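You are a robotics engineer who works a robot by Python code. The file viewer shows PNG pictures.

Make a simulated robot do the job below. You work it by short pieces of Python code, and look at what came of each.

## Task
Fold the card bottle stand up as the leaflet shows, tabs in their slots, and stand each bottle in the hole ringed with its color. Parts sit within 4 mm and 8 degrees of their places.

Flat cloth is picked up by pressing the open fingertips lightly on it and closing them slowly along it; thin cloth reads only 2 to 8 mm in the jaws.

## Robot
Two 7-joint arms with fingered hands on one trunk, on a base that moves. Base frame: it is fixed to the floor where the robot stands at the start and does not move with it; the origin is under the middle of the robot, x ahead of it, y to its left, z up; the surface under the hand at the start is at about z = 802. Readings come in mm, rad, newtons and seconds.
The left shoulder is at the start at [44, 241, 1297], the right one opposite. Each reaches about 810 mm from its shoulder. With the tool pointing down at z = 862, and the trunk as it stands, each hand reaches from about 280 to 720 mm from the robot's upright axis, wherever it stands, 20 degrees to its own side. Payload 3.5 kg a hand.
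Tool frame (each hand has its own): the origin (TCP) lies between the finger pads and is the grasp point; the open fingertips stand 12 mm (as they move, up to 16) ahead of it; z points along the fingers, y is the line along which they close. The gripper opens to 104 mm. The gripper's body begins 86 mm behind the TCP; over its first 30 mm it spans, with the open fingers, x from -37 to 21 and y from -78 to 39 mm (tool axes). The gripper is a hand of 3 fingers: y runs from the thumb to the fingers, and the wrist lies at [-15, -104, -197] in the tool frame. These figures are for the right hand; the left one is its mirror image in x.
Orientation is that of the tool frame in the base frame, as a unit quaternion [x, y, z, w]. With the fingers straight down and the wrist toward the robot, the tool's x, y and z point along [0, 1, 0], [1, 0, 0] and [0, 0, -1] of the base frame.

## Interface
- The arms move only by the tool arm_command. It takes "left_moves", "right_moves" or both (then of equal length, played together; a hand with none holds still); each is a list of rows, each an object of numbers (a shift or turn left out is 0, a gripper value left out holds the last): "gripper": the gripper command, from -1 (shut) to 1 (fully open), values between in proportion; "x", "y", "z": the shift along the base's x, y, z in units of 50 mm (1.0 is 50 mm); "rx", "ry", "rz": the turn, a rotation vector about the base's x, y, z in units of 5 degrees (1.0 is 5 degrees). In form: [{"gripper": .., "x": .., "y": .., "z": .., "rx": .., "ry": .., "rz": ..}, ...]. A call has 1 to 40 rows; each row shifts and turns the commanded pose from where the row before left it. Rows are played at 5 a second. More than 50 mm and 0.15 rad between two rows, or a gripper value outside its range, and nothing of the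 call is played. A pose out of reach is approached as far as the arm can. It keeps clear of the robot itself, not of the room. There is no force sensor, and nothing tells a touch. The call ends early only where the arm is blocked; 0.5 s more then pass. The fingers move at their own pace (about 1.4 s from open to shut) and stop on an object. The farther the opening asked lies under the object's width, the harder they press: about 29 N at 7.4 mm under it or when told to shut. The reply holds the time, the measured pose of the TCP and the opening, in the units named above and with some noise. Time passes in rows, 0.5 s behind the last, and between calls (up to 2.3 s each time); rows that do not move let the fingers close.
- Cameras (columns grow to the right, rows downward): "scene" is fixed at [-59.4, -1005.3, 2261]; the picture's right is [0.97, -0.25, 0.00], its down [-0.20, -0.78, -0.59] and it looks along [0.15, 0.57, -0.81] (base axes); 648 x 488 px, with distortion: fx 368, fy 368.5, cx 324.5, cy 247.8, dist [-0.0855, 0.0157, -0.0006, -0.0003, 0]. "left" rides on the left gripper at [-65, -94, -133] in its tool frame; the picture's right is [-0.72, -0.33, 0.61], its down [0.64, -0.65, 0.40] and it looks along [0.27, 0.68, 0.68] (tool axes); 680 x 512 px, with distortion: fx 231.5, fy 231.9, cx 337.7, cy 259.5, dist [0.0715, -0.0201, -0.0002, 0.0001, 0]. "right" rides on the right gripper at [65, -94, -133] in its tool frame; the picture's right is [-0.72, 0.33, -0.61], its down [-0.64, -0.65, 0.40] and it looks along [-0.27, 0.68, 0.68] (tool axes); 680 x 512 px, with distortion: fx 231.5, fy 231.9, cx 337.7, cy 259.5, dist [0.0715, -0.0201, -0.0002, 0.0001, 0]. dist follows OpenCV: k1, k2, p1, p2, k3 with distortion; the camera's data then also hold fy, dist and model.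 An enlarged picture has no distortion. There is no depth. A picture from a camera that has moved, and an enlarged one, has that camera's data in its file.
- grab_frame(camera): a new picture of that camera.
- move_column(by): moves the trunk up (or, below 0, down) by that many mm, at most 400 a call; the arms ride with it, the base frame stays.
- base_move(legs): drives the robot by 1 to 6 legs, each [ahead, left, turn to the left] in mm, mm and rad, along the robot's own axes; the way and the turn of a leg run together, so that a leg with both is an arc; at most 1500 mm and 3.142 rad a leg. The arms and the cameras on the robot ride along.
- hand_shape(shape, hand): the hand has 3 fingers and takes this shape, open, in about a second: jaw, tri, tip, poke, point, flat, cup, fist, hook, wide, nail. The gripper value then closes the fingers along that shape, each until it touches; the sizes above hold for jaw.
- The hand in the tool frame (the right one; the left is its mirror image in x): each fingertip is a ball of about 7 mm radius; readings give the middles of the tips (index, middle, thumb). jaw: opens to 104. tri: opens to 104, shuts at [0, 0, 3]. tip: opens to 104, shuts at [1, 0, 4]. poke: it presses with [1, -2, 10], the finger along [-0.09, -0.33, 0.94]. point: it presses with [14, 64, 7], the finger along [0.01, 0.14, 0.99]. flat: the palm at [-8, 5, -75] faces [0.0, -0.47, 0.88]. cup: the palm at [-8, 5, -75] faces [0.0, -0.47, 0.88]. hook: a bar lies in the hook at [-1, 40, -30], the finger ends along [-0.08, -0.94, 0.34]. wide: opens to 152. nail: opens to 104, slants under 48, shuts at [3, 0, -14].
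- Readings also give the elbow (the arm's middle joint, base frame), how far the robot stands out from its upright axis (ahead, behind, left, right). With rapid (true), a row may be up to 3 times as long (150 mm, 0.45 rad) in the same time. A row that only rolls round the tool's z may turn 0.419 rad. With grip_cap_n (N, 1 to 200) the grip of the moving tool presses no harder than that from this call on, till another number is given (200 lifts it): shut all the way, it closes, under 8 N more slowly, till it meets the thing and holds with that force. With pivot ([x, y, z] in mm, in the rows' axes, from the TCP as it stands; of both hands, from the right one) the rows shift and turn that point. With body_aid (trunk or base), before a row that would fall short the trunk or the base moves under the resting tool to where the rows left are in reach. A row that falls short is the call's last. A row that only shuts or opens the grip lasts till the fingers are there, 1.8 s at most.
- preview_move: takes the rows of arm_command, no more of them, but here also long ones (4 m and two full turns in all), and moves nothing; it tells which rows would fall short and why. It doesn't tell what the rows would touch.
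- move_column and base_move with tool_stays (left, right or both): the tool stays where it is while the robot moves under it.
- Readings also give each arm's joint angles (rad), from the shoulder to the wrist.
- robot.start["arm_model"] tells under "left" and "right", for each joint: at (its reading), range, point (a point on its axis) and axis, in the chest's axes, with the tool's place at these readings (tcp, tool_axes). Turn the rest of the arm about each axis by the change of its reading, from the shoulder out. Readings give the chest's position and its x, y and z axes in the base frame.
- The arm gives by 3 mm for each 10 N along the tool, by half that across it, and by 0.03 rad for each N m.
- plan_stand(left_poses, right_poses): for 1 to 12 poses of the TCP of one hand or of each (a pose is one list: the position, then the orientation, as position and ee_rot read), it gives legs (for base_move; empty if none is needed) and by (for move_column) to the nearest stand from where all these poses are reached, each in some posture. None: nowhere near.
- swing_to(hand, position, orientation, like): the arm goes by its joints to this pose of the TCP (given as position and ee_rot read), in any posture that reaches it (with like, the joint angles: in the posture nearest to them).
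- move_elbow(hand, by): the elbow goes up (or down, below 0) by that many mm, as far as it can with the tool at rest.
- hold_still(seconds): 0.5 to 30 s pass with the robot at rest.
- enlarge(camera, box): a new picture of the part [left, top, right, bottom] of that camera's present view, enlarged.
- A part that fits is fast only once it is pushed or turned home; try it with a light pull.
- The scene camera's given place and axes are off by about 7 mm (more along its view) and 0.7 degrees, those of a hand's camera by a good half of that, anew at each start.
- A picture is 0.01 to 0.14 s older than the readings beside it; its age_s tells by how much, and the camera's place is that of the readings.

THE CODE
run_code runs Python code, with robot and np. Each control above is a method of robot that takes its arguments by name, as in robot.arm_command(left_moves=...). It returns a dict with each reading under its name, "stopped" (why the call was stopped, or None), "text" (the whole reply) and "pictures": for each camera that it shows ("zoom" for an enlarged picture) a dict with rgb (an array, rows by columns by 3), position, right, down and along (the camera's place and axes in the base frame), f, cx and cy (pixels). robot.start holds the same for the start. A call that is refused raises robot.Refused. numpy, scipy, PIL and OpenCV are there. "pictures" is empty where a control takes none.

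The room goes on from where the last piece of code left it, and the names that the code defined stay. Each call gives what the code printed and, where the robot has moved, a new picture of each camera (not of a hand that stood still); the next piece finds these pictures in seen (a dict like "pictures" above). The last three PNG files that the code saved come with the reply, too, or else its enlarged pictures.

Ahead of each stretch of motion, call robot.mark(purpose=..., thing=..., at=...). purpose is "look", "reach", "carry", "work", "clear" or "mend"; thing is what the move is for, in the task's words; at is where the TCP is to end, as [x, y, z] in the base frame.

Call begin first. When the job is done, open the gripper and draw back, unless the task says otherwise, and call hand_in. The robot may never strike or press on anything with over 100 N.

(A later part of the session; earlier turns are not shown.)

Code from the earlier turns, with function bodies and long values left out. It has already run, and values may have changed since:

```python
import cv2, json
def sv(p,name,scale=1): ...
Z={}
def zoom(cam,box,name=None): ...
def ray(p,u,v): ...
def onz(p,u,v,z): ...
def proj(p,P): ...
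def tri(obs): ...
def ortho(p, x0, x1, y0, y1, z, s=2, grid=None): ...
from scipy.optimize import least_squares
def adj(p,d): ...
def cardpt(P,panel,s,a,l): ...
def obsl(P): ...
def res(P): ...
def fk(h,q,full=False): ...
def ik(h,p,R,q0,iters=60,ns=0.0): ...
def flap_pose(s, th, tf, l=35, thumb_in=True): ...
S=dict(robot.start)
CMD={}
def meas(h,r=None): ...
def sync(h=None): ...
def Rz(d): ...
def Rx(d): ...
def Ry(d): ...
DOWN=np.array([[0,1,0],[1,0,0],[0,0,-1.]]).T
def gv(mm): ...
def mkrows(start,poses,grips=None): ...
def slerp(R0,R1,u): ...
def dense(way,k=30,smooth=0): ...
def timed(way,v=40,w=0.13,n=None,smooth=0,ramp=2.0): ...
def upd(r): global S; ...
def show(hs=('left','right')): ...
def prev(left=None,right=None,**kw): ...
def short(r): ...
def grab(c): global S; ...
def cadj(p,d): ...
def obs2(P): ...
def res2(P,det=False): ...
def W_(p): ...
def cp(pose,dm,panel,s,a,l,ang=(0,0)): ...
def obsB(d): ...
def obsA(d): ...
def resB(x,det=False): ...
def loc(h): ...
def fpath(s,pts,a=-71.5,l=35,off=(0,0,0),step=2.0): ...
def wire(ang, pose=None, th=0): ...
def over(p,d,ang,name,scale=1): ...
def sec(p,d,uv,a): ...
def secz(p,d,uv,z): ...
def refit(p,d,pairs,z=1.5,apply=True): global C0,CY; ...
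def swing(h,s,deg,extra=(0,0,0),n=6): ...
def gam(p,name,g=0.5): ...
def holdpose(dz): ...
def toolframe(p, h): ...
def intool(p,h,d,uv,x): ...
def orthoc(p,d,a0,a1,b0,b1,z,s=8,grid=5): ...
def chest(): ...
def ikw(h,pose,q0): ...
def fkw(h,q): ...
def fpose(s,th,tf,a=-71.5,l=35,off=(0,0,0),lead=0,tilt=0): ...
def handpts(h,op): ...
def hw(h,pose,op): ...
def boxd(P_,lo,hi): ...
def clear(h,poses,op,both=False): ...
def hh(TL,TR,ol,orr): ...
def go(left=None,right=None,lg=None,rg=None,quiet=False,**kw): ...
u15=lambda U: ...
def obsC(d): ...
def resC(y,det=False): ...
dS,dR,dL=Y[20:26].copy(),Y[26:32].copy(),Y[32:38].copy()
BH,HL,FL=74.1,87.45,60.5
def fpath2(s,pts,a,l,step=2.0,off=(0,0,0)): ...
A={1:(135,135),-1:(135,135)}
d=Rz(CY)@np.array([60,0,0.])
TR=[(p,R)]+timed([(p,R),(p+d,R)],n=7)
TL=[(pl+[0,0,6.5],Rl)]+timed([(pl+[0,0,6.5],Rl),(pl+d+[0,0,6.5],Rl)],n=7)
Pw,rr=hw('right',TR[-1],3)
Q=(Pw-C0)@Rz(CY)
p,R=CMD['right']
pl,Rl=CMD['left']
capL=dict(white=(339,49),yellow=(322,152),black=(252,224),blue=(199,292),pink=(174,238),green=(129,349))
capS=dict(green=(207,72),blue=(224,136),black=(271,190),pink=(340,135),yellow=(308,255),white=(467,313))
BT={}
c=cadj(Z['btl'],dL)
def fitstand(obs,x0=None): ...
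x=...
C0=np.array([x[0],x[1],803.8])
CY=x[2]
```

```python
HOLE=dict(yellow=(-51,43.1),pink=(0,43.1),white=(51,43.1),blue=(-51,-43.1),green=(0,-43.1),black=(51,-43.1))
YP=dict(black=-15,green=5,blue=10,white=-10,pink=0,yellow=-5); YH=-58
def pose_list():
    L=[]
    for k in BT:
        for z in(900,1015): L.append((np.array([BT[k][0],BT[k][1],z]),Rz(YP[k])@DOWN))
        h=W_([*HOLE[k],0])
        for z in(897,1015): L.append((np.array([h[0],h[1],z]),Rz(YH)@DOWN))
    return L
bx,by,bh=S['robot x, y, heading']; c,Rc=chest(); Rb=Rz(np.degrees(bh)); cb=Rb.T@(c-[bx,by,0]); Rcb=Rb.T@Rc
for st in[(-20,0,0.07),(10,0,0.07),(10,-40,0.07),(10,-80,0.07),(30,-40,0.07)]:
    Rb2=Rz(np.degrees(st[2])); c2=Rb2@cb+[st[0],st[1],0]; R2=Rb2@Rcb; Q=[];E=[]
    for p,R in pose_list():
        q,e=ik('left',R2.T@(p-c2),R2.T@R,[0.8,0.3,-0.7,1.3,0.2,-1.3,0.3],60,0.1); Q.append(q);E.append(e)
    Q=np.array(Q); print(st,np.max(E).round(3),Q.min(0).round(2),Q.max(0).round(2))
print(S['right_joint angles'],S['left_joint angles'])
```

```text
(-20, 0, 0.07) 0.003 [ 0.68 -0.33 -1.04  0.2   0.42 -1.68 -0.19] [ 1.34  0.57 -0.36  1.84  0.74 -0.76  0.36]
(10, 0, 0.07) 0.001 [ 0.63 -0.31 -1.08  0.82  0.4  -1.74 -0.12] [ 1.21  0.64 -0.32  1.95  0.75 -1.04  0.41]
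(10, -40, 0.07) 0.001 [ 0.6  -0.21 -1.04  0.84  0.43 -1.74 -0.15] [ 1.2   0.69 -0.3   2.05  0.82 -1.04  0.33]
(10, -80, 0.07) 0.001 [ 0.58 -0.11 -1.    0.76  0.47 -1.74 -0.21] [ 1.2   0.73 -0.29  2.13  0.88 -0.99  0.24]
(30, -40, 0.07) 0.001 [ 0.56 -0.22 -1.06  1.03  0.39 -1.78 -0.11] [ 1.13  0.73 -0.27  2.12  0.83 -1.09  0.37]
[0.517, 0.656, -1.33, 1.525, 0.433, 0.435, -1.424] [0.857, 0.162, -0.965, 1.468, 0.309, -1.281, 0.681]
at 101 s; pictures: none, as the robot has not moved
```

```python
pR,RR=CMD['right']; pl,Rl=CMD['left']
parkR=(np.array([215,-440,950.]),Rz(8)@Rx(45)@Rz(-24)@Rz(-5)@RR)
TR=timed([CMD['right'],(pR+[-45,-35,35],RR),parkR],v=36,smooth=14)
TL=timed([CMD['left'],(pl+[0,0,45],Rl),(np.array([468,195,985.]),Rz(-15)@DOWN)],v=36,smooth=12)
print(len(TR),len(TL),short(prev(left=TL,right=TR)))
Pw=np.array([hw('right',ps,7)[0] for ps in TR]); rr=hw('right',TR[0],7)[1]; Q=(Pw-np.array([385.3,-129.35,803.8]))@Rz(5.96)
print([int((boxd(q,(-53,-900,-800),(450,700,-2))-rr).min()) for q in Q], Pw[-1][:,2].min())
robot.mark(purpose='reach',thing='black bottle',at=[599.5,298.5,900])
r=go(left=TL,right=TR,lg=[None]*4+[gv(52)])
if not r['bad']:
    r=upd(robot.base_move(legs=[[133,89,0.0]])); sync(); print(r['text'][-420:]); show()
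    Z['b0']=grab('left')
    Z['st2s']=zoom('scene',[345,230,415,290],'a.png')
```

```text
12 12 ok
[18, 40, 68, 86, 101, 116, 132, 147, 163, 179, 190, 194] 840.873002332808
left [468.7 197.3 986.1] err [0.7 2.3 1.1] [-0.05  0.25 -0.11] open 51.9 q [0.963, 0.717, -0.602, 1.468, 0.948, -1.269, 0.054]
right [ 217.6 -441.3  952.3] err [ 2.6 -1.3  2.3] [-0.13  0.03  0.03] open 7.3 q [-0.051, 1.353, -1.19, 1.841, 0.888, 1.482, -1.201]
t 103.4
11.1, 4.5], [-11.2, 10.0, 5.0], [-0.2, -11.4, 2.7]]
right_joint angles: [-0.051, 1.353, -1.19, 1.843, 0.888, 1.482, -1.203]
right_elbow: [107.8, -568.7, 1148.8]
trunk travel left (down, up): [-338.0, 416.0]
robot x, y, heading: [14.8, -44.1, 0.068]
stands out: [672.0, 240.0, 502.0, 594.0]
chest position: [54.1, -43.2, 1242.7]
chest axes: [[0.9926, 0.0694, -0.0995], [-0.0698, 0.9976, -0.0004], [0.0992, 0.0073, 0.995]]
left [596.5 294.6 985.7] err [0. 0. 0.] [0. 0. 0.] open 51.9 q [0.962, 0.717, -0.602, 1.471, 0.944, -1.267, 0.056]
right [ 345.4 -342.4  952.1] err [0. 0. 0.] [0. 0. 0.] open 7.3 q [-0.051, 1.353, -1.19, 1.843, 0.888, 1.482, -1.203]
at 105 s; pictures: scene, right, left, a.png
```

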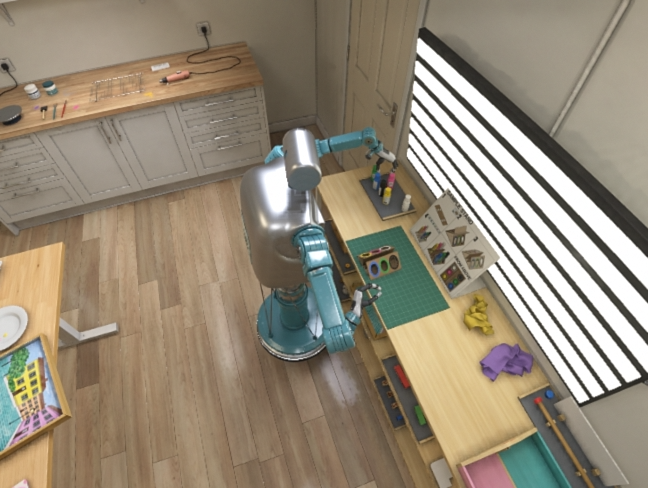

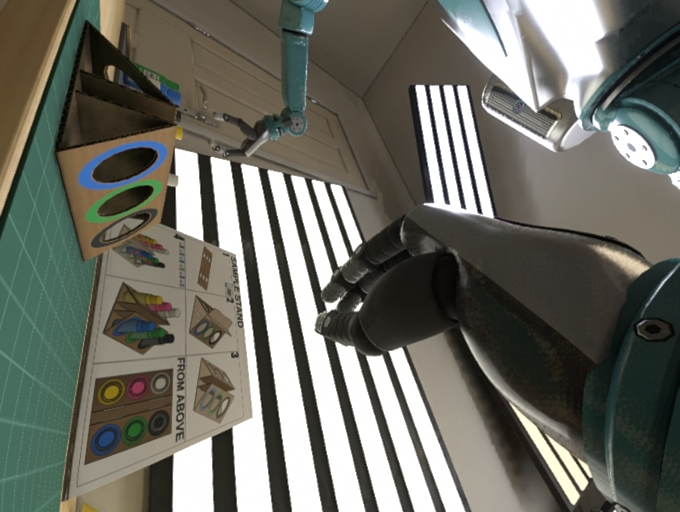

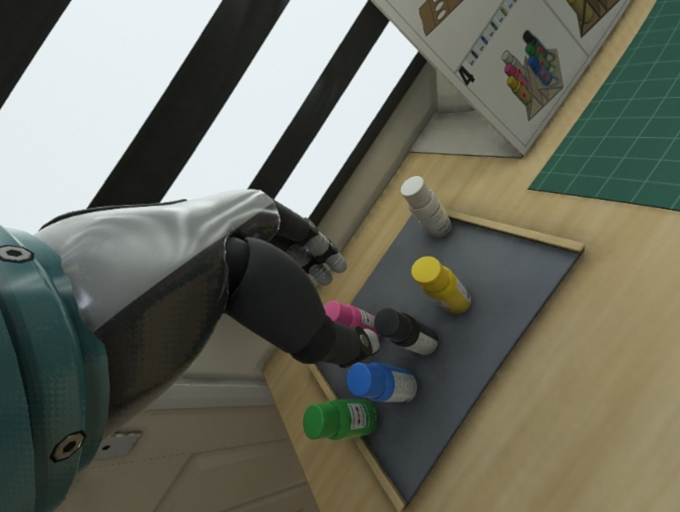

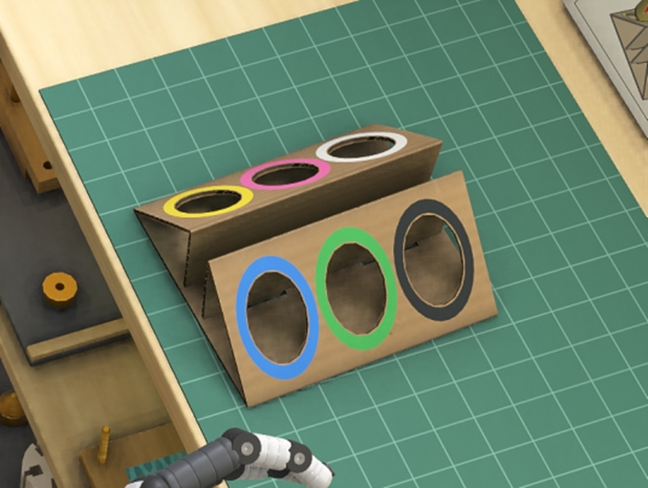

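```python
Z['b1']=zoom('left',[280,280,480,450],'a.png'); Z['b2']=zoom('left',[370,160,540,330],'b.png')
Z['rs']=zoom('right',[20,10,240,280]); over(Z['rs'],dR,A,'c.png',1.5)
```

```text
at 105 s; pictures: a.png, b.png, c.png
```

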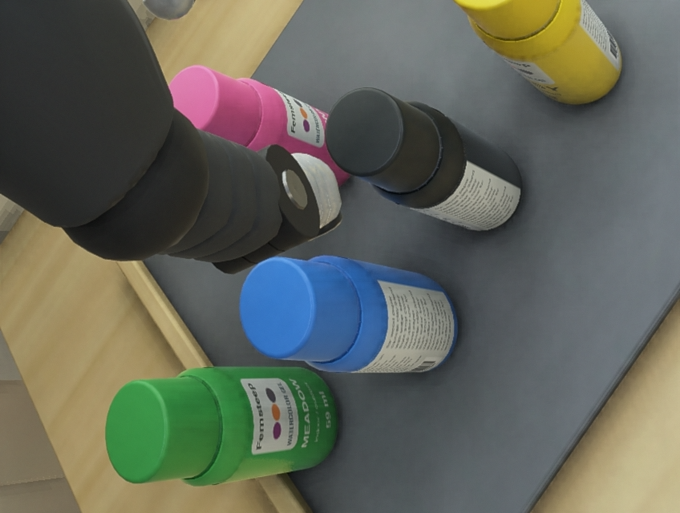

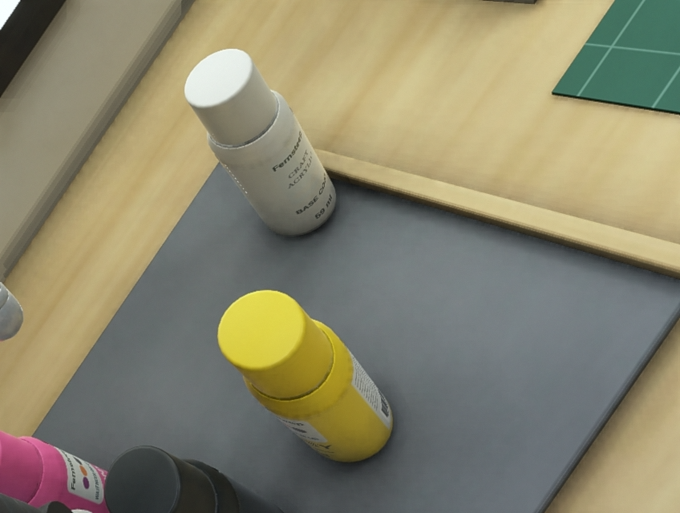

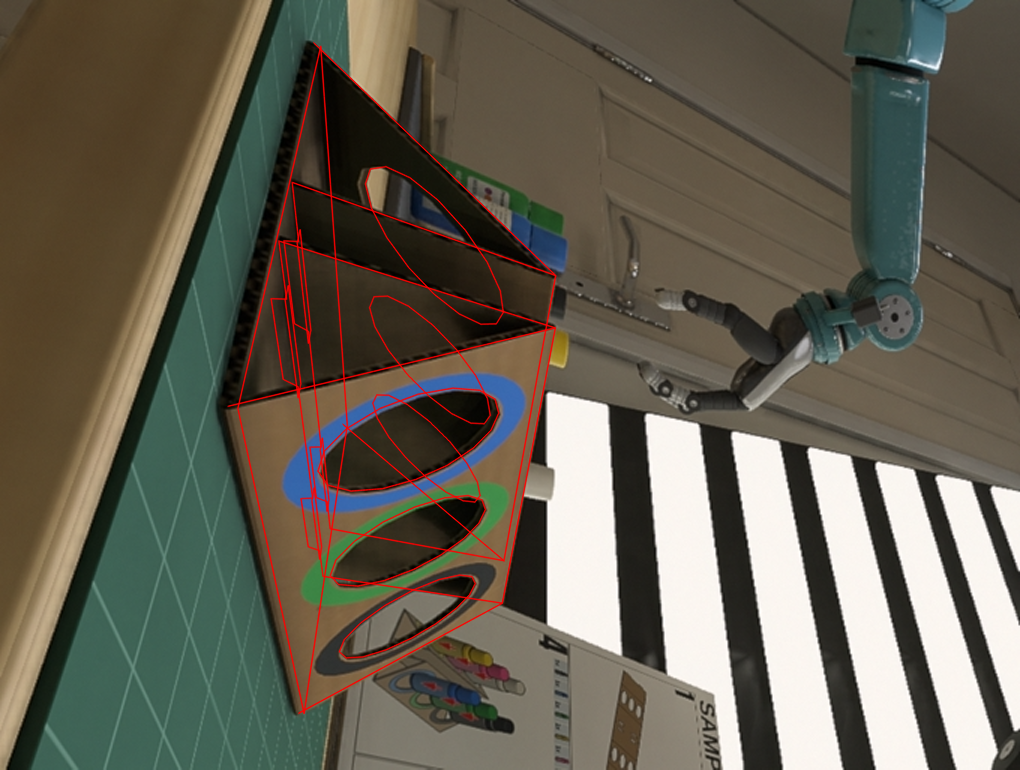

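```python
cap3=dict(pink=('b1',(194,98)),black=('b1',(364,131)),blue=('b1',(278,308)),green=('b1',(137,431)),white=('b2',(219,78)),yellow=('b2',(262,330)))
for k,(v,uv) in cap3.items():
    Xp,e=tri([(cadj(Z['btl'],dL),*capL[k]),(cadj(Z['bt'],dS),*capS[k]),(cadj(Z[v],dL),*uv),(cadj(Z[v],dL),*uv)]); print(k,Xp,e,onz(cadj(Z[v],dL),*uv,911.5))
    BT[k]=0.5*Xp+0.5*onz(cadj(Z[v],dL),*uv,911.5)
def bottle_over(im,c,top,axis=np.array([0,0,-1.]),Hb=104,scale=1,col=(255,0,0)):
    e1=np.cross(axis,[1,0,0]);e1/=np.linalg.norm(e1);e2=np.cross(axis,e1);t=np.linspace(0,2*np.pi,40)[:,None]
    for dz,rad in[(0,14),(30,14),(36,16.3),(Hb-2,16.3)]:
        uv=(proj(c,top+axis*dz+rad*(np.cos(t)*e1+np.sin(t)*e2))+.5)*scale-.5
        cv2.polylines(im,[(uv*16).astype(np.int32)],False,col,1,cv2.LINE_AA,4)
im=cv2.resize(Z['b1']['rgb'],None,fx=1.5,fy=1.5,interpolation=cv2.INTER_CUBIC)
for k in BT: bottle_over(im,cadj(Z['b1'],dL),BT[k],scale=1.5)
sv(im,'a.png')
```

```text
pink [660.994 335.396 912.428] [np.float64(0.8), np.float64(2.1), np.float64(1.2), np.float64(1.2)] [660.788 334.529 911.5  ]
black [599.426 298.19  912.126] [np.float64(0.7), np.float64(1.0), np.float64(0.2), np.float64(0.2)] [599.679 298.088 911.5  ]
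blue [585.739 354.521 911.603] [np.float64(0.4), np.float64(1.4), np.float64(0.6), np.float64(0.6)] [585.292 354.097 911.5  ]
green [595.467 417.181 911.869] [np.float64(0.2), np.float64(0.9), np.float64(0.5), np.float64(0.5)] [595.281 416.833 911.5  ]
white [683.255 163.998 910.946] [np.float64(0.8), np.float64(1.9), np.float64(0.6), np.float64(0.6)] [681.837 164.47  911.5  ]
yellow [602.456 236.602 911.368] [np.float64(0.5), np.float64(1.4), np.float64(0.5), np.float64(0.5)] [601.857 236.507 911.5  ]
at 105 s; pictures: a.png
```

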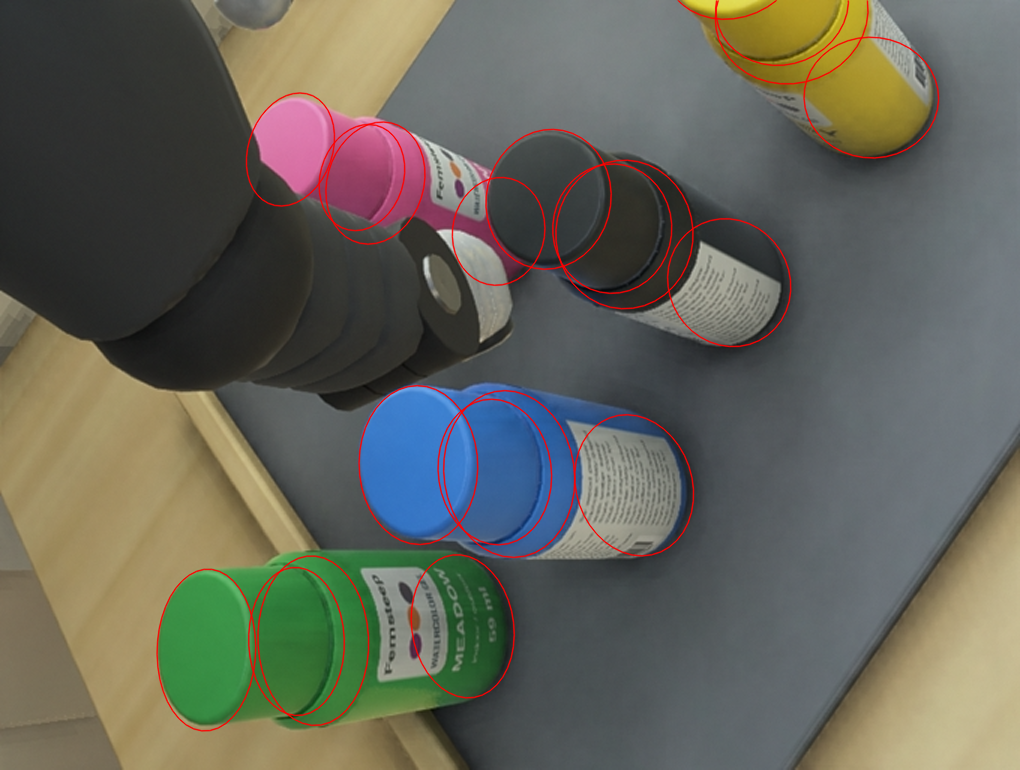

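```python
GOFF=np.array([1.5,-0.3,0])
def gpose(k,z=901.5):
    R=Rz(YP[k])@DOWN; return (np.array([BT[k][0],BT[k][1],z])-R@GOFF,R)
def settle(h,tp,tol=1.0):
    e=meas(h)[0]-tp[0]
    if np.abs(e[:2]).max()>tol:
        p,R=CMD[h]; go(**{h:[(p-np.r_[e[:2]*0.85,0],R)]},quiet=True)
    print('off',meas(h)[0]-tp[0])
k='black'; gp=gpose(k)
robot.mark(purpose='reach',thing='black bottle',at=[float(x) for x in gp[0]])
r=go(left=timed([CMD['left'],(gp[0]+[0,0,35],gp[1]),gp],v=22,smooth=6)); settle('left',gp)
Z['c0']=zoom('left',[290,220,440,380],'a.png')
r=go(left=[CMD['left']],lg=-1,grip_cap_n=12); print(S['left_fingertips'])
Z['c1_']=zoom('left',[290,220,440,380]); im=cv2.resize(Z['c1_']['rgb'],None,fx=1.5,fy=1.5,interpolation=cv2.INTER_CUBIC); bottle_over(im,cadj(Z['c1_'],dL),BT[k],scale=1.5); sv(im,'b.png')
```

```text
left [600.8 297.7 900.6] err [ 1.346  1.088 -0.9  ] [ 0.    0.   -0.11] open 51.9 q [0.843, 0.672, -0.623, 1.344, 0.901, -1.073, -0.023]
t 106.7
off [0.546 0.188 0.2  ]
left [599.9 296.8 901.4] err [ 1.591  1.112 -0.1  ] [ 0.    0.   -0.11] open 23.1 q [0.841, 0.67, -0.625, 1.347, 0.899, -1.073, -0.019]
t 109.2
[[-6.2, 17.3, 4.7], [11.5, 16.6, 3.9], [-0.2, -19.6, 2.1]]
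at 109 s; pictures: scene, left, a.png, b.png
```

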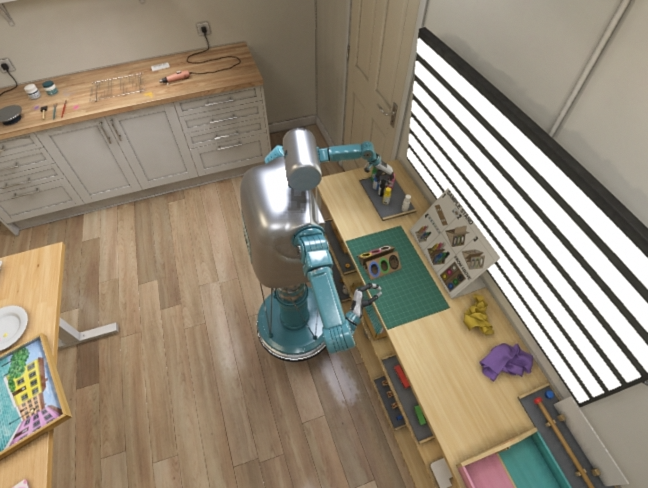

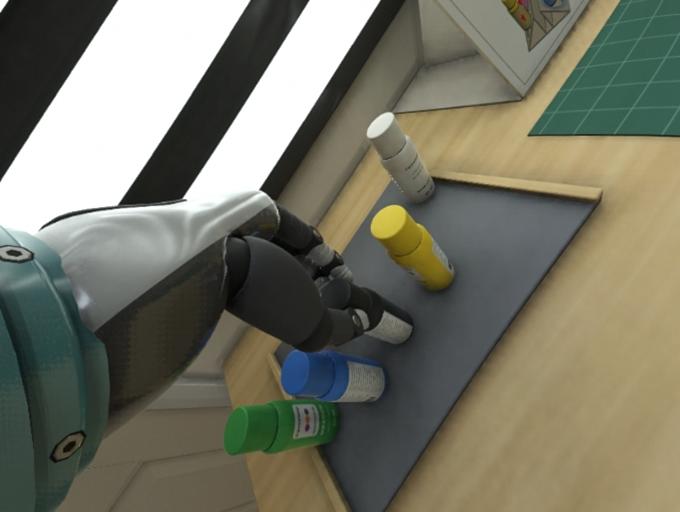

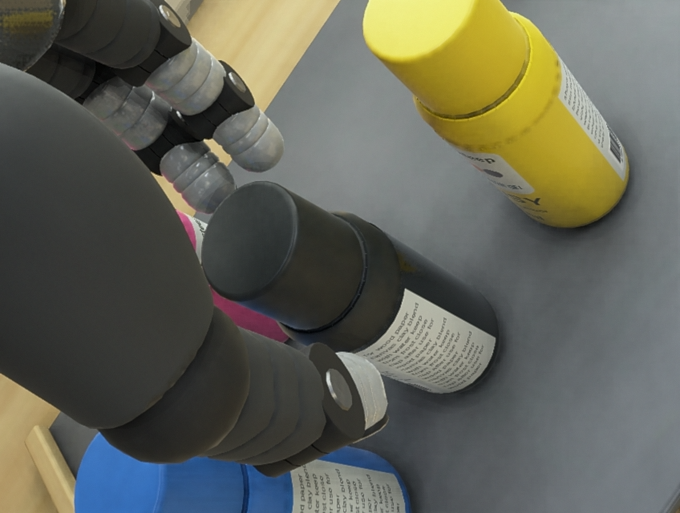

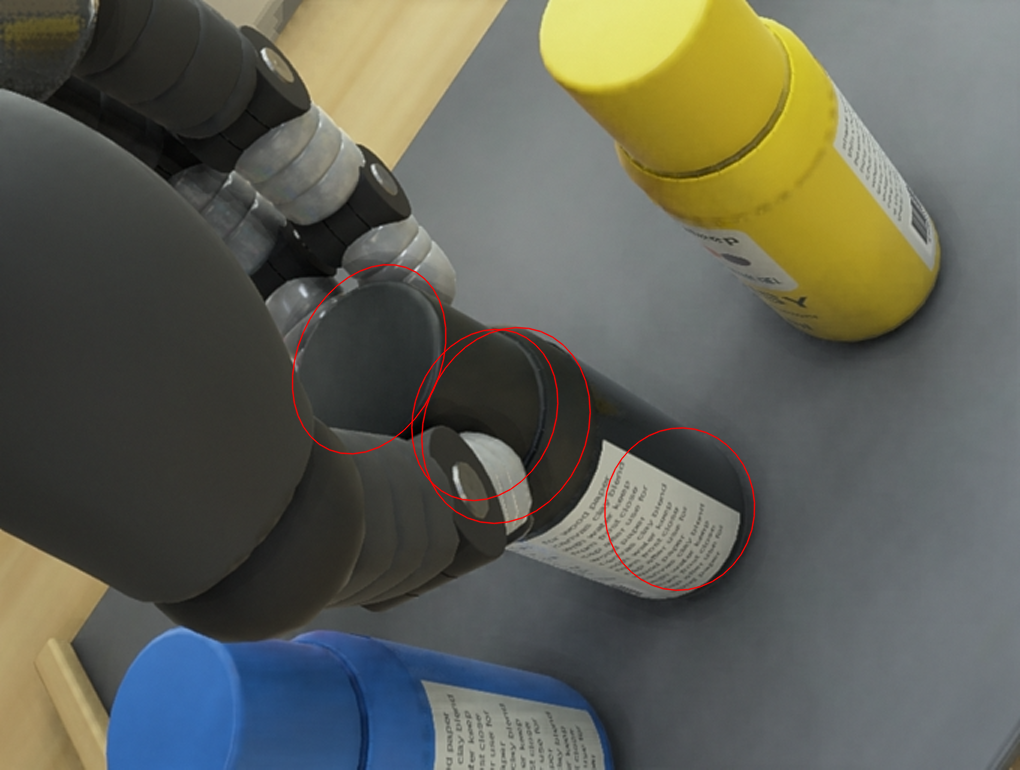

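```python
R_p=Rz(YH)@DOWN; PLACED={}
def hpose(k,z,off=None):
    h=W_([*HOLE[k],0]); return (np.array([h[0],h[1],z])-R_p@(GOFF if off is None else off),R_p)
def others(k): return [(PLACED[j] if j in PLACED else BT[j]) for j in BT if j!=k]
def bclear(k,T,held=True,op=28):
    m=1e9
    for p,R in T:
        Pw,rr=hw('left',(p,R),op)
        if held: Pw=np.vstack([Pw,[p+[0,0,-z] for z in(0,25,50,77)]]); rr=np.r_[rr,17,17,17,17]
        for b in others(k):
            d=np.hypot(np.maximum(0,np.hypot(*(Pw[:,:2]-b[:2]).T)-15.5),np.maximum(0,Pw[:,2]-b[2]))-rr; m=min(m,d.min())
    return round(m,1)
def carry(k,zh=962):
    p,R=CMD['left']; hp=hpose(k,zh)
    via=np.array([max(min(p[0],600)-55,500),p[1]-45,1018.])
    way=[(p,R),(p+[0,0,70],R),(p+[-12,-4,112],R),(via,slerp(R,R_p,.15)),(np.array([hp[0][0]+5,hp[0][1]+40,1018.]),slerp(R,R_p,.92)),(hp[0]+[0,0,35],R_p),hp]
    T=timed(way,v=42,w=0.13,smooth=12); return T
T=carry('black'); print(len(T),bclear('black',T),short(prev(left=T+[hpose('black',897)])))
robot.mark(purpose='carry',thing='black bottle',at=[float(x) for x in hpose('black',898.5)[0]])
r=go(left=T); print(S['left_fingertips'])
def look(k):
    p,R=meas('left'); top=p+R@(GOFF+[0,0,-10]); h=W_([*HOLE[k],0]); print('top-hole',Rz(-CY)@(top-h))
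    for cam,d,box,nm in[('left',dL,[310,240,470,400],'a.png'),('right',dR,None,'b.png'),('scene',dS,None,'c.png')]:
        if box is None:
            c0=cadj(grab(cam),d); u,v=proj(c0,h+[0,0,75]); w=75 if cam=='right' else 30
            box=[int(max(0,u-w)),int(max(0,v-w*.75)),int(u+w),int(v+w*.75)]
        z=zoom(cam,box); Z['lk'+cam]=z; c=cadj(z,d); im=cv2.resize(z['rgb'],None,fx=1.5,fy=1.5,interpolation=cv2.INTER_CUBIC)
        bottle_over(im,c,np.array([h[0],h[1],top[2]]),scale=1.5)
        a0,b0=HOLE[k]; s=np.sign(b0); t=np.linspace(0,2*np.pi,33)
        l=HL/2+27.3*np.sin(t); pts=np.stack([a0+18.5*np.cos(t),s*(BH-l*.7071+1.06),l*.7071+1.06],1)@Rz(CY).T+C0
        cv2.polylines(im,[(((proj(c,pts)+.5)*1.5-.5)*16).astype(np.int32)],False,(0,255,255),1,cv2.LINE_AA,4)
        sv(im,nm)
look('black')
```

```text
17 21.5 ok
left [ 500.3 -155.3  963. ] err [ 1.389 -1.705  1.   ] [-0.03  0.11 -0.06] open 22.4 q [1.15, -0.031, -1.162, 1.384, 0.871, -1.194, 0.145]
t 113.1
[[-7.5, 17.6, 2.8], [10.9, 16.1, 3.2], [-0.8, -18.8, 2.9]]
top-hole [  1.121  -1.903 169.197]
at 113 s; pictures: scene, left, a.png, b.png, c.png
```

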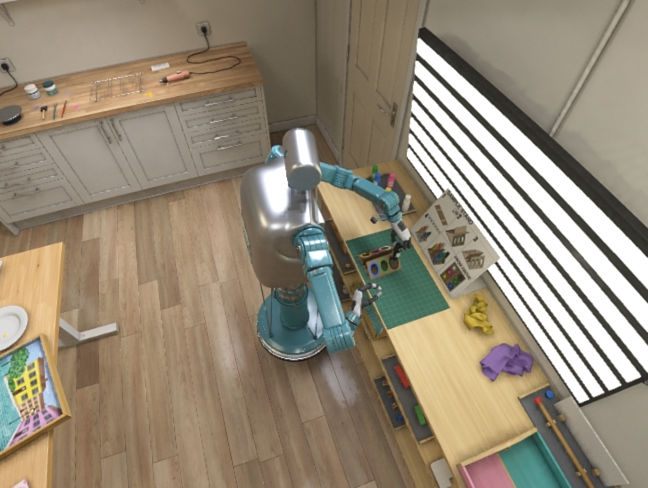

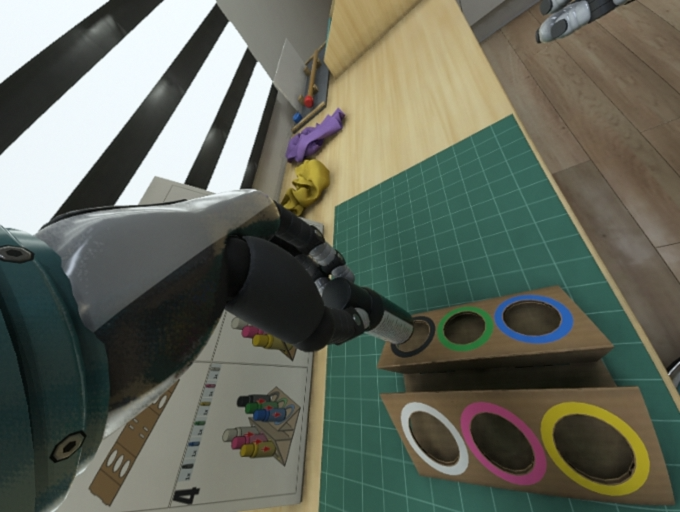

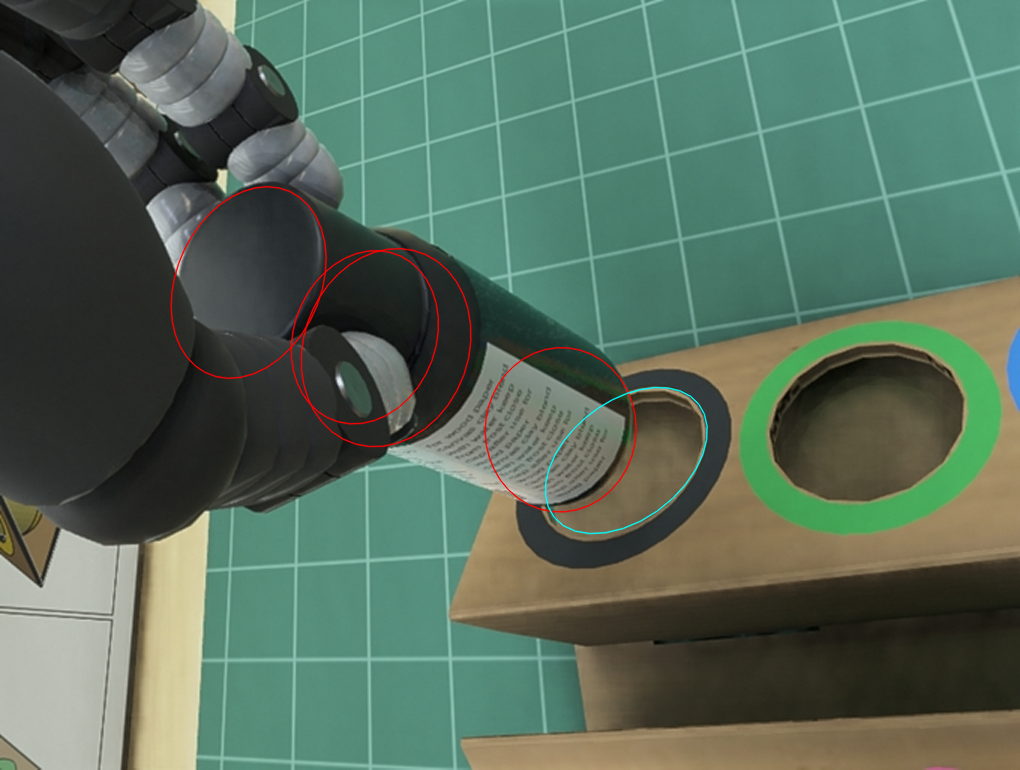

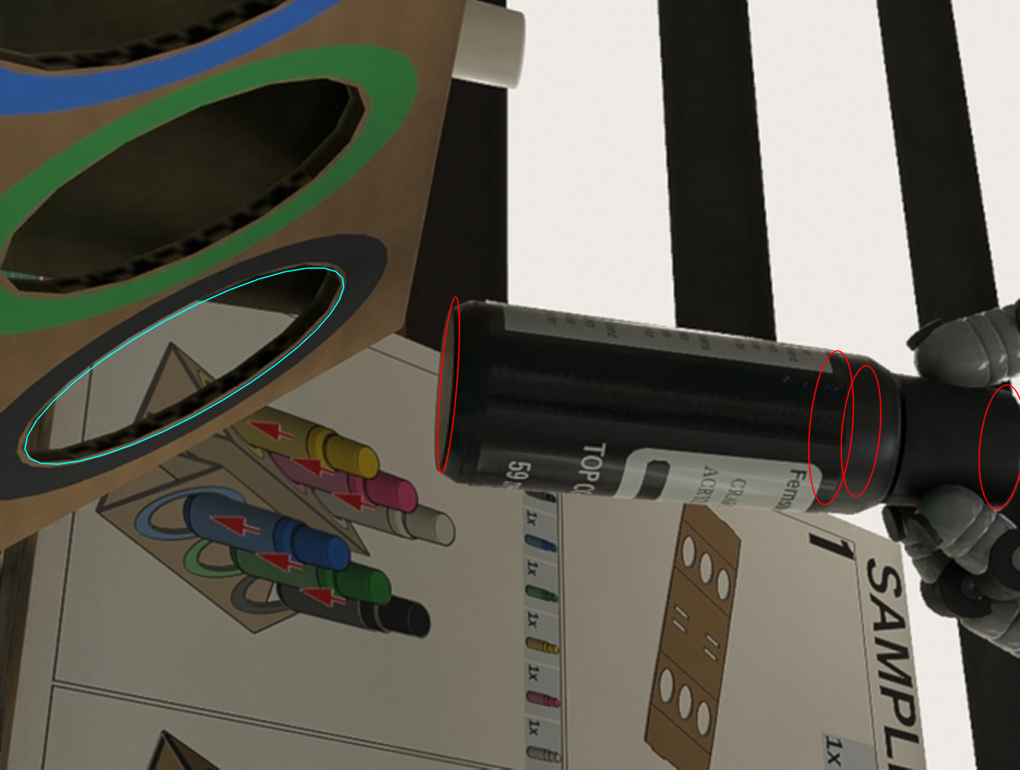

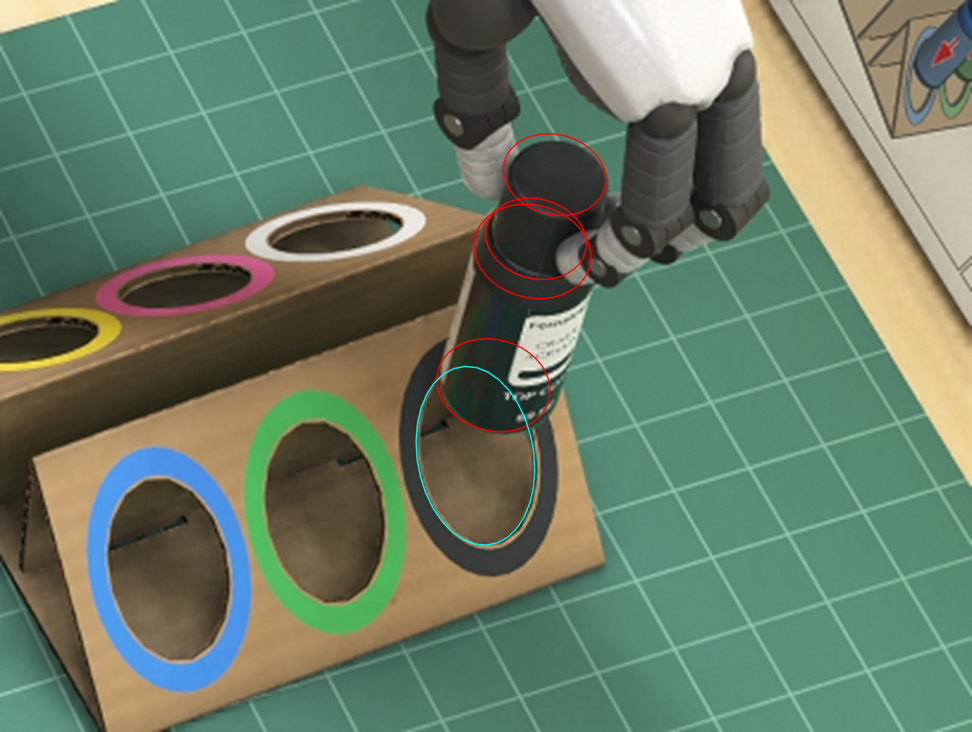

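```python
def lower(k,off=None,zend=898.3):
    tp=hpose(k,952,off); e=meas('left')[0]-tp[0]; p,R=CMD['left']
    p1=np.array([p[0]-e[0]*.85,p[1]-e[1]*.85,952.])
    go(left=[((p+p1)/2,R),(p1,R)],quiet=True); settle('left',tp,1.0)
    p,R=CMD['left']
    r=go(left=timed([(p,R),(np.array([p[0],p[1],zend]),R)],v=10)); print('at end',meas('left')[0]-hpose(k,zend,off)[0],S['left_fingertips'])
lower('black'); look('black')
```

```text
off [-0.811 -0.805  1.3  ]
left [ 500.1 -153.2  897.3] err [ 2.37  -1.054 -1.   ] [-0.14  0.08 -0.06] open 22.3 q [1.052, -0.031, -1.208, 1.288, 0.82, -1.059, 0.08]
t 116.0
at end [ 1.189  0.395 -1.   ] [[-6.1, 16.9, 2.9], [10.9, 16.1, 3.2], [0.0, -18.8, 3.3]]
top-hole [  1.255   0.222 103.496]
at 116 s; pictures: scene, left, a.png, b.png, c.png
```

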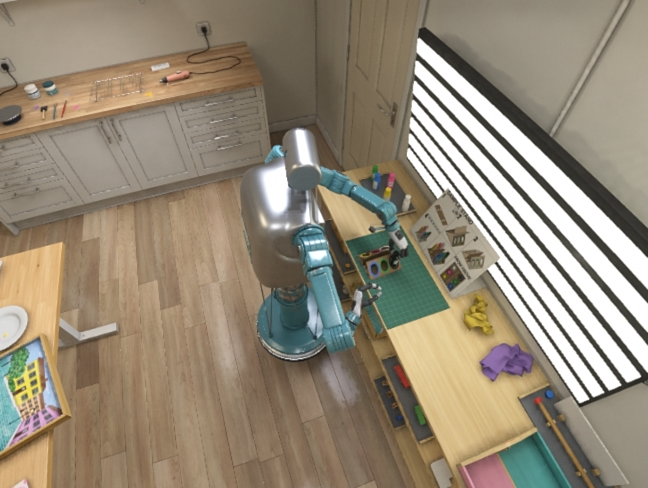

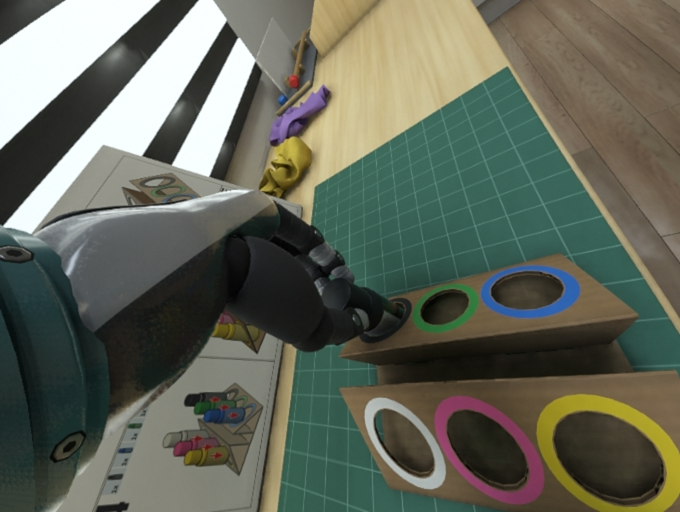

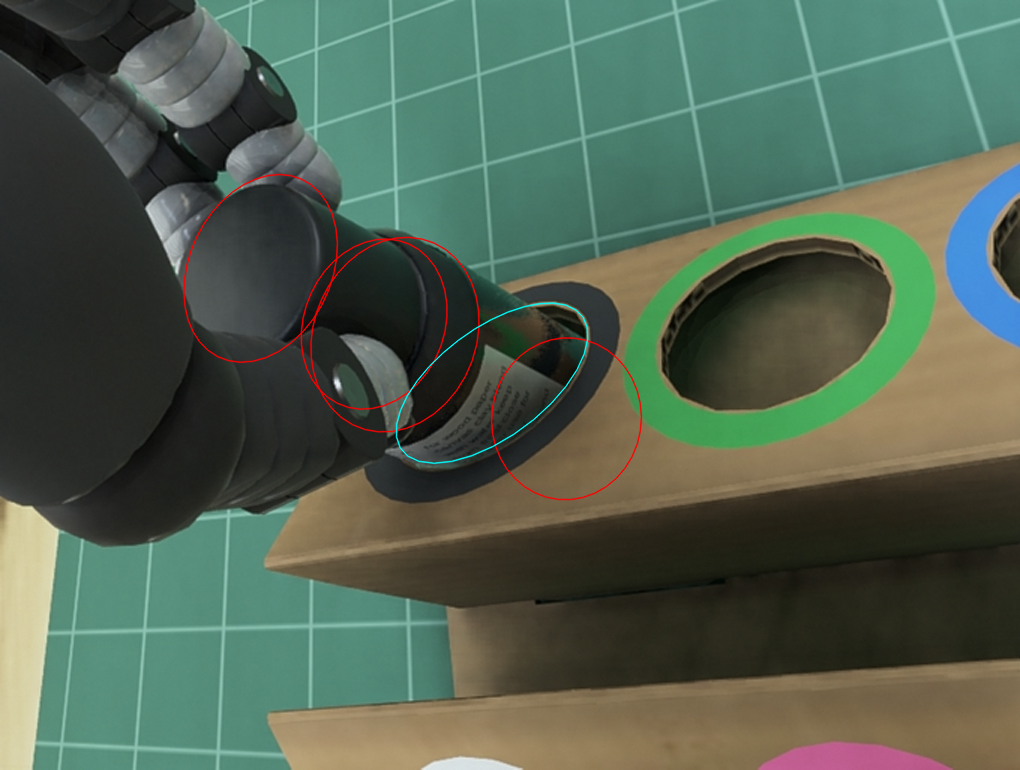

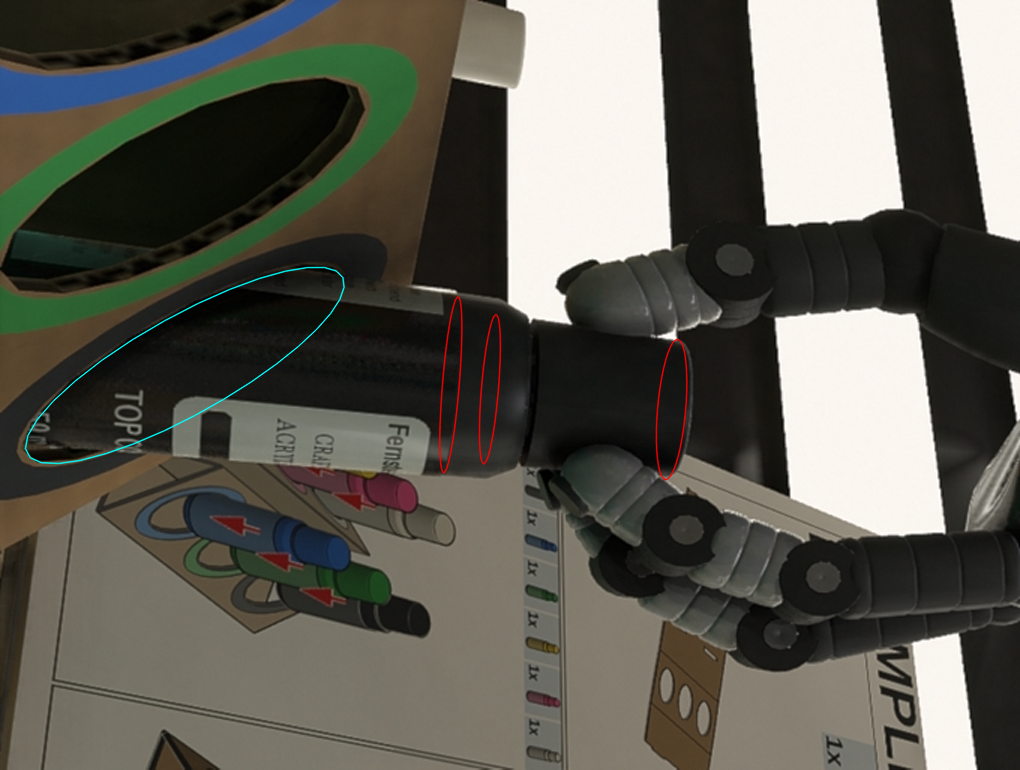

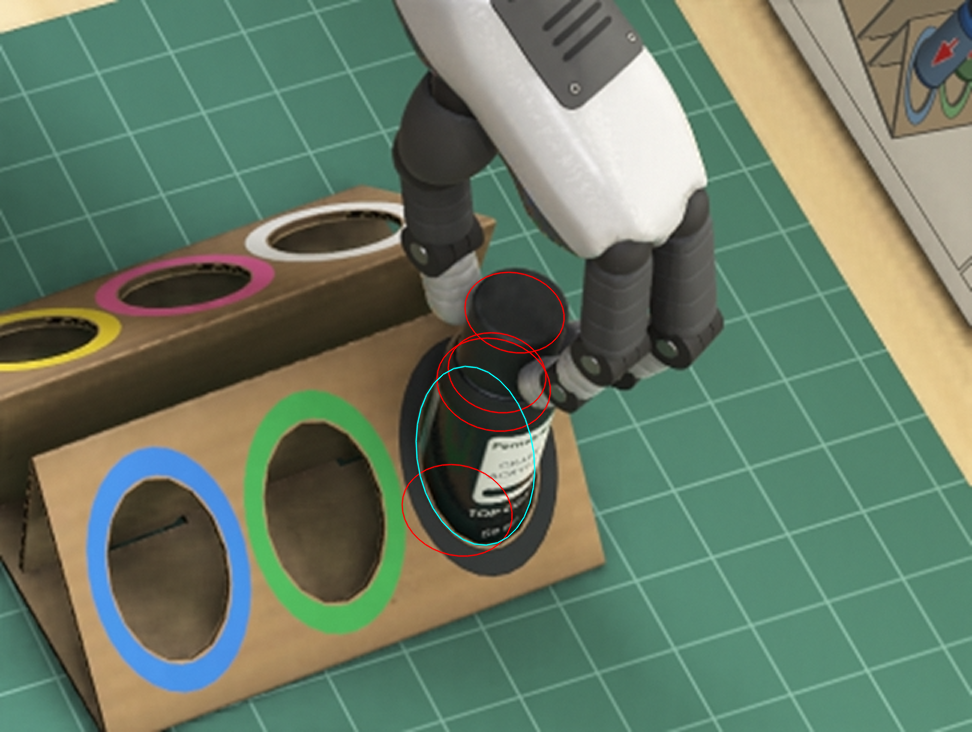

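```python
p,R=CMD['left']
r=go(left=[(p+[0,0,-2.2],R)]); print(S['left_fingertips'])
def release_and_reach(k,k2):
    p,R=CMD['left']; h=W_([*HOLE[k],0]); PLACED[k]=np.array([h[0],h[1],909.])
    robot.mark(purpose='clear',thing=k+' bottle',at=[float(x) for x in p+[0,0,50]])
    go(left=[(p,R)],lg=gv(46),quiet=True)
    if k2 is None: return
    gp=gpose(k2)
    way=[(p,R),(p+[0,0,45],R),(p+[5,45,68],slerp(R,gp[1],.08)),(gp[0]+[-12,-40,66],slerp(R,gp[1],.92)),(gp[0]+[0,0,42],gp[1]),gp]
    T=timed(way,v=42,w=0.13,smooth=10,ramp=3)
    cl=bclear(k2,T,False,50); pv=short(prev(left=T)); print(len(T),cl,pv)
    if cl<2 or pv!='ok': return False
    robot.mark(purpose='reach',thing=k2+' bottle',at=[float(x) for x in gp[0]])
    r=go(left=T,lg=[None]*4+[gv(50)]); settle('left',gp)
    z=zoom('left',[290,220,440,380]); im=cv2.resize(z['rgb'],None,fx=1.5,fy=1.5,interpolation=cv2.INTER_CUBIC); bottle_over(im,cadj(z,dL),BT[k2],scale=1.5); sv(im,'a.png')
    sv(zoom('scene',[350,230,420,290]),'b.png'); sv(zoom('right',[20,60,260,290]),'c.png')
    return True
release_and_reach('black','green')
```

```text
left [ 498.3 -154.4  898.6] err [ 0.57  -2.254  2.5  ] [-0.11 -0.03 -0.06] open 22.6 q [1.049, -0.033, -1.21, 1.288, 0.815, -1.058, 0.082]
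t 116.5
[[-6.1, 16.9, 2.9], [10.9, 16.1, 3.2], [0.0, -18.8, 3.3]]
19 7.9 ok
left [596.4 413.9 903.3] err [ 0.596 -1.639  1.8  ] [-0.09  0.24 -0.22] open 49.6 q [0.934, 0.853, -0.785, 1.215, 0.944, -0.944, 0.232]
t 122.1
off [ 0.296 -0.939  2.9  ]
at 123 s; pictures: scene, left, a.png, b.png, c.png
```

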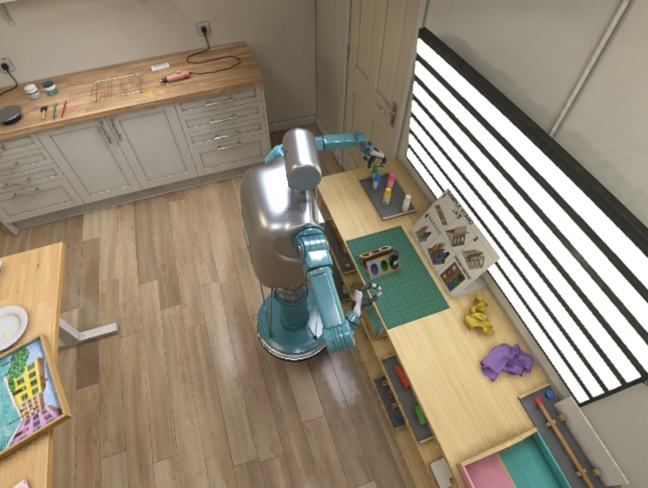

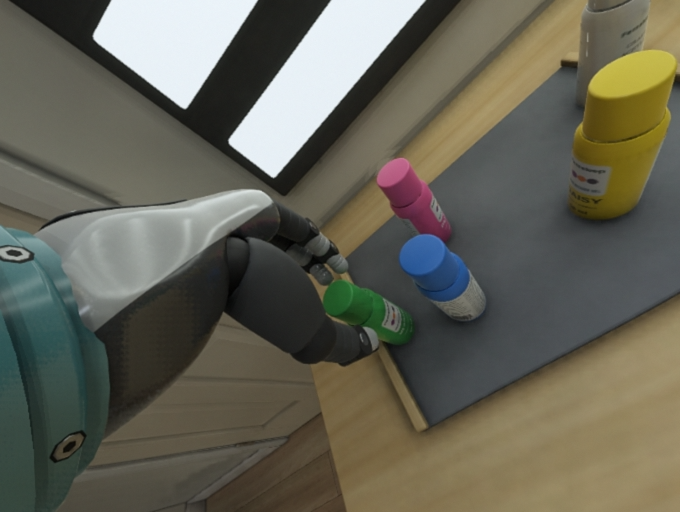

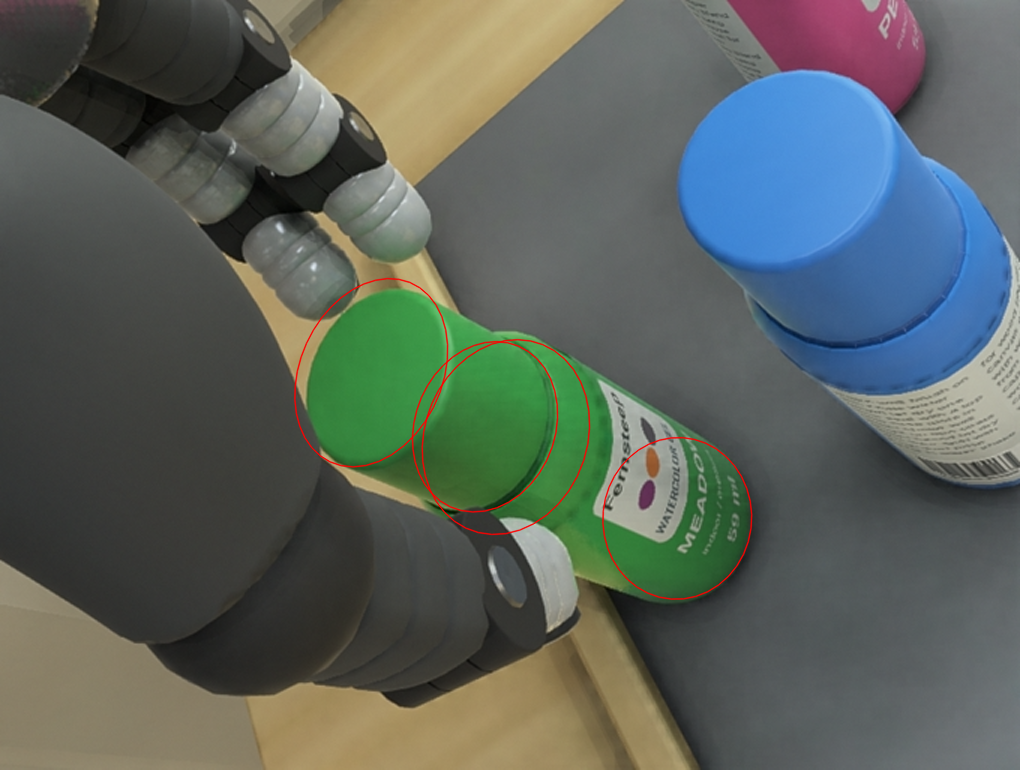

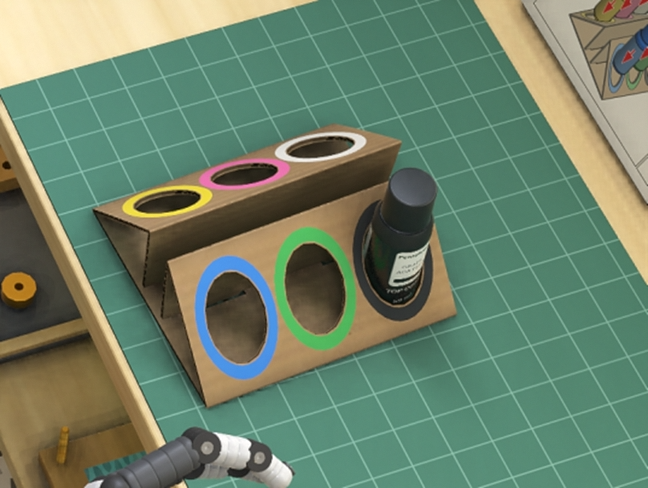

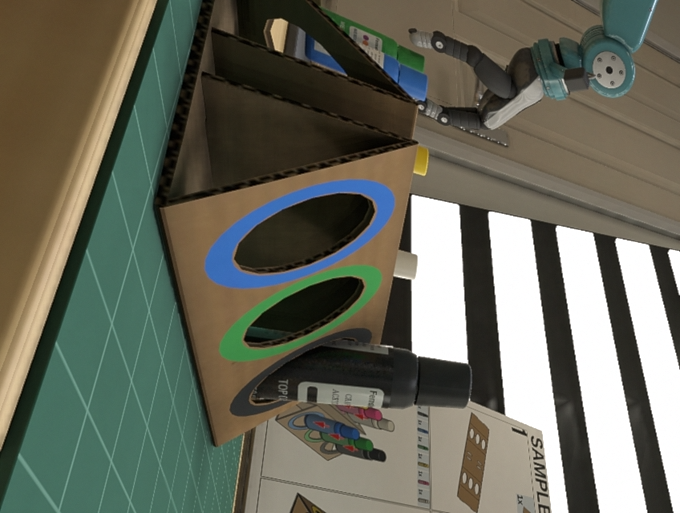

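```python
GZ={}
def grip_carry(k):
    r=go(left=[CMD['left']],lg=-1,grip_cap_n=12,quiet=True); GZ[k]=meas('left')[0][2]; print('grip',S['left_opening'],GZ[k],S['left_fingertips'])
    if S['left_opening']<18: return False
    T=carry(k,GZ[k]+61); cl=bclear(k,T); pv=short(prev(left=T+[hpose(k,897)])); print(len(T),cl,pv)
    if cl<6 or pv!='ok': return False
    robot.mark(purpose='carry',thing=k+' bottle',at=[float(x) for x in hpose(k,GZ[k]-3.2)[0]])
    r=go(left=T); look(k)
grip_carry('green')
```

```text
grip 22.0 904.4 [[-6.0, 16.4, 3.8], [10.4, 17.8, 3.1], [0.4, -19.0, 2.6]]
20 19.8 ok
left [ 450.1 -165.9  965.9] err [ 1.541 -4.199  0.5  ] [-0.06  0.22 -0.06] open 20.3 q [1.131, -0.003, -1.229, 1.583, 0.812, -1.257, 0.323]
t 128.9
top-hole [  0.894  -4.387 172.094]
at 129 s; pictures: scene, left, a.png, b.png, c.png
```

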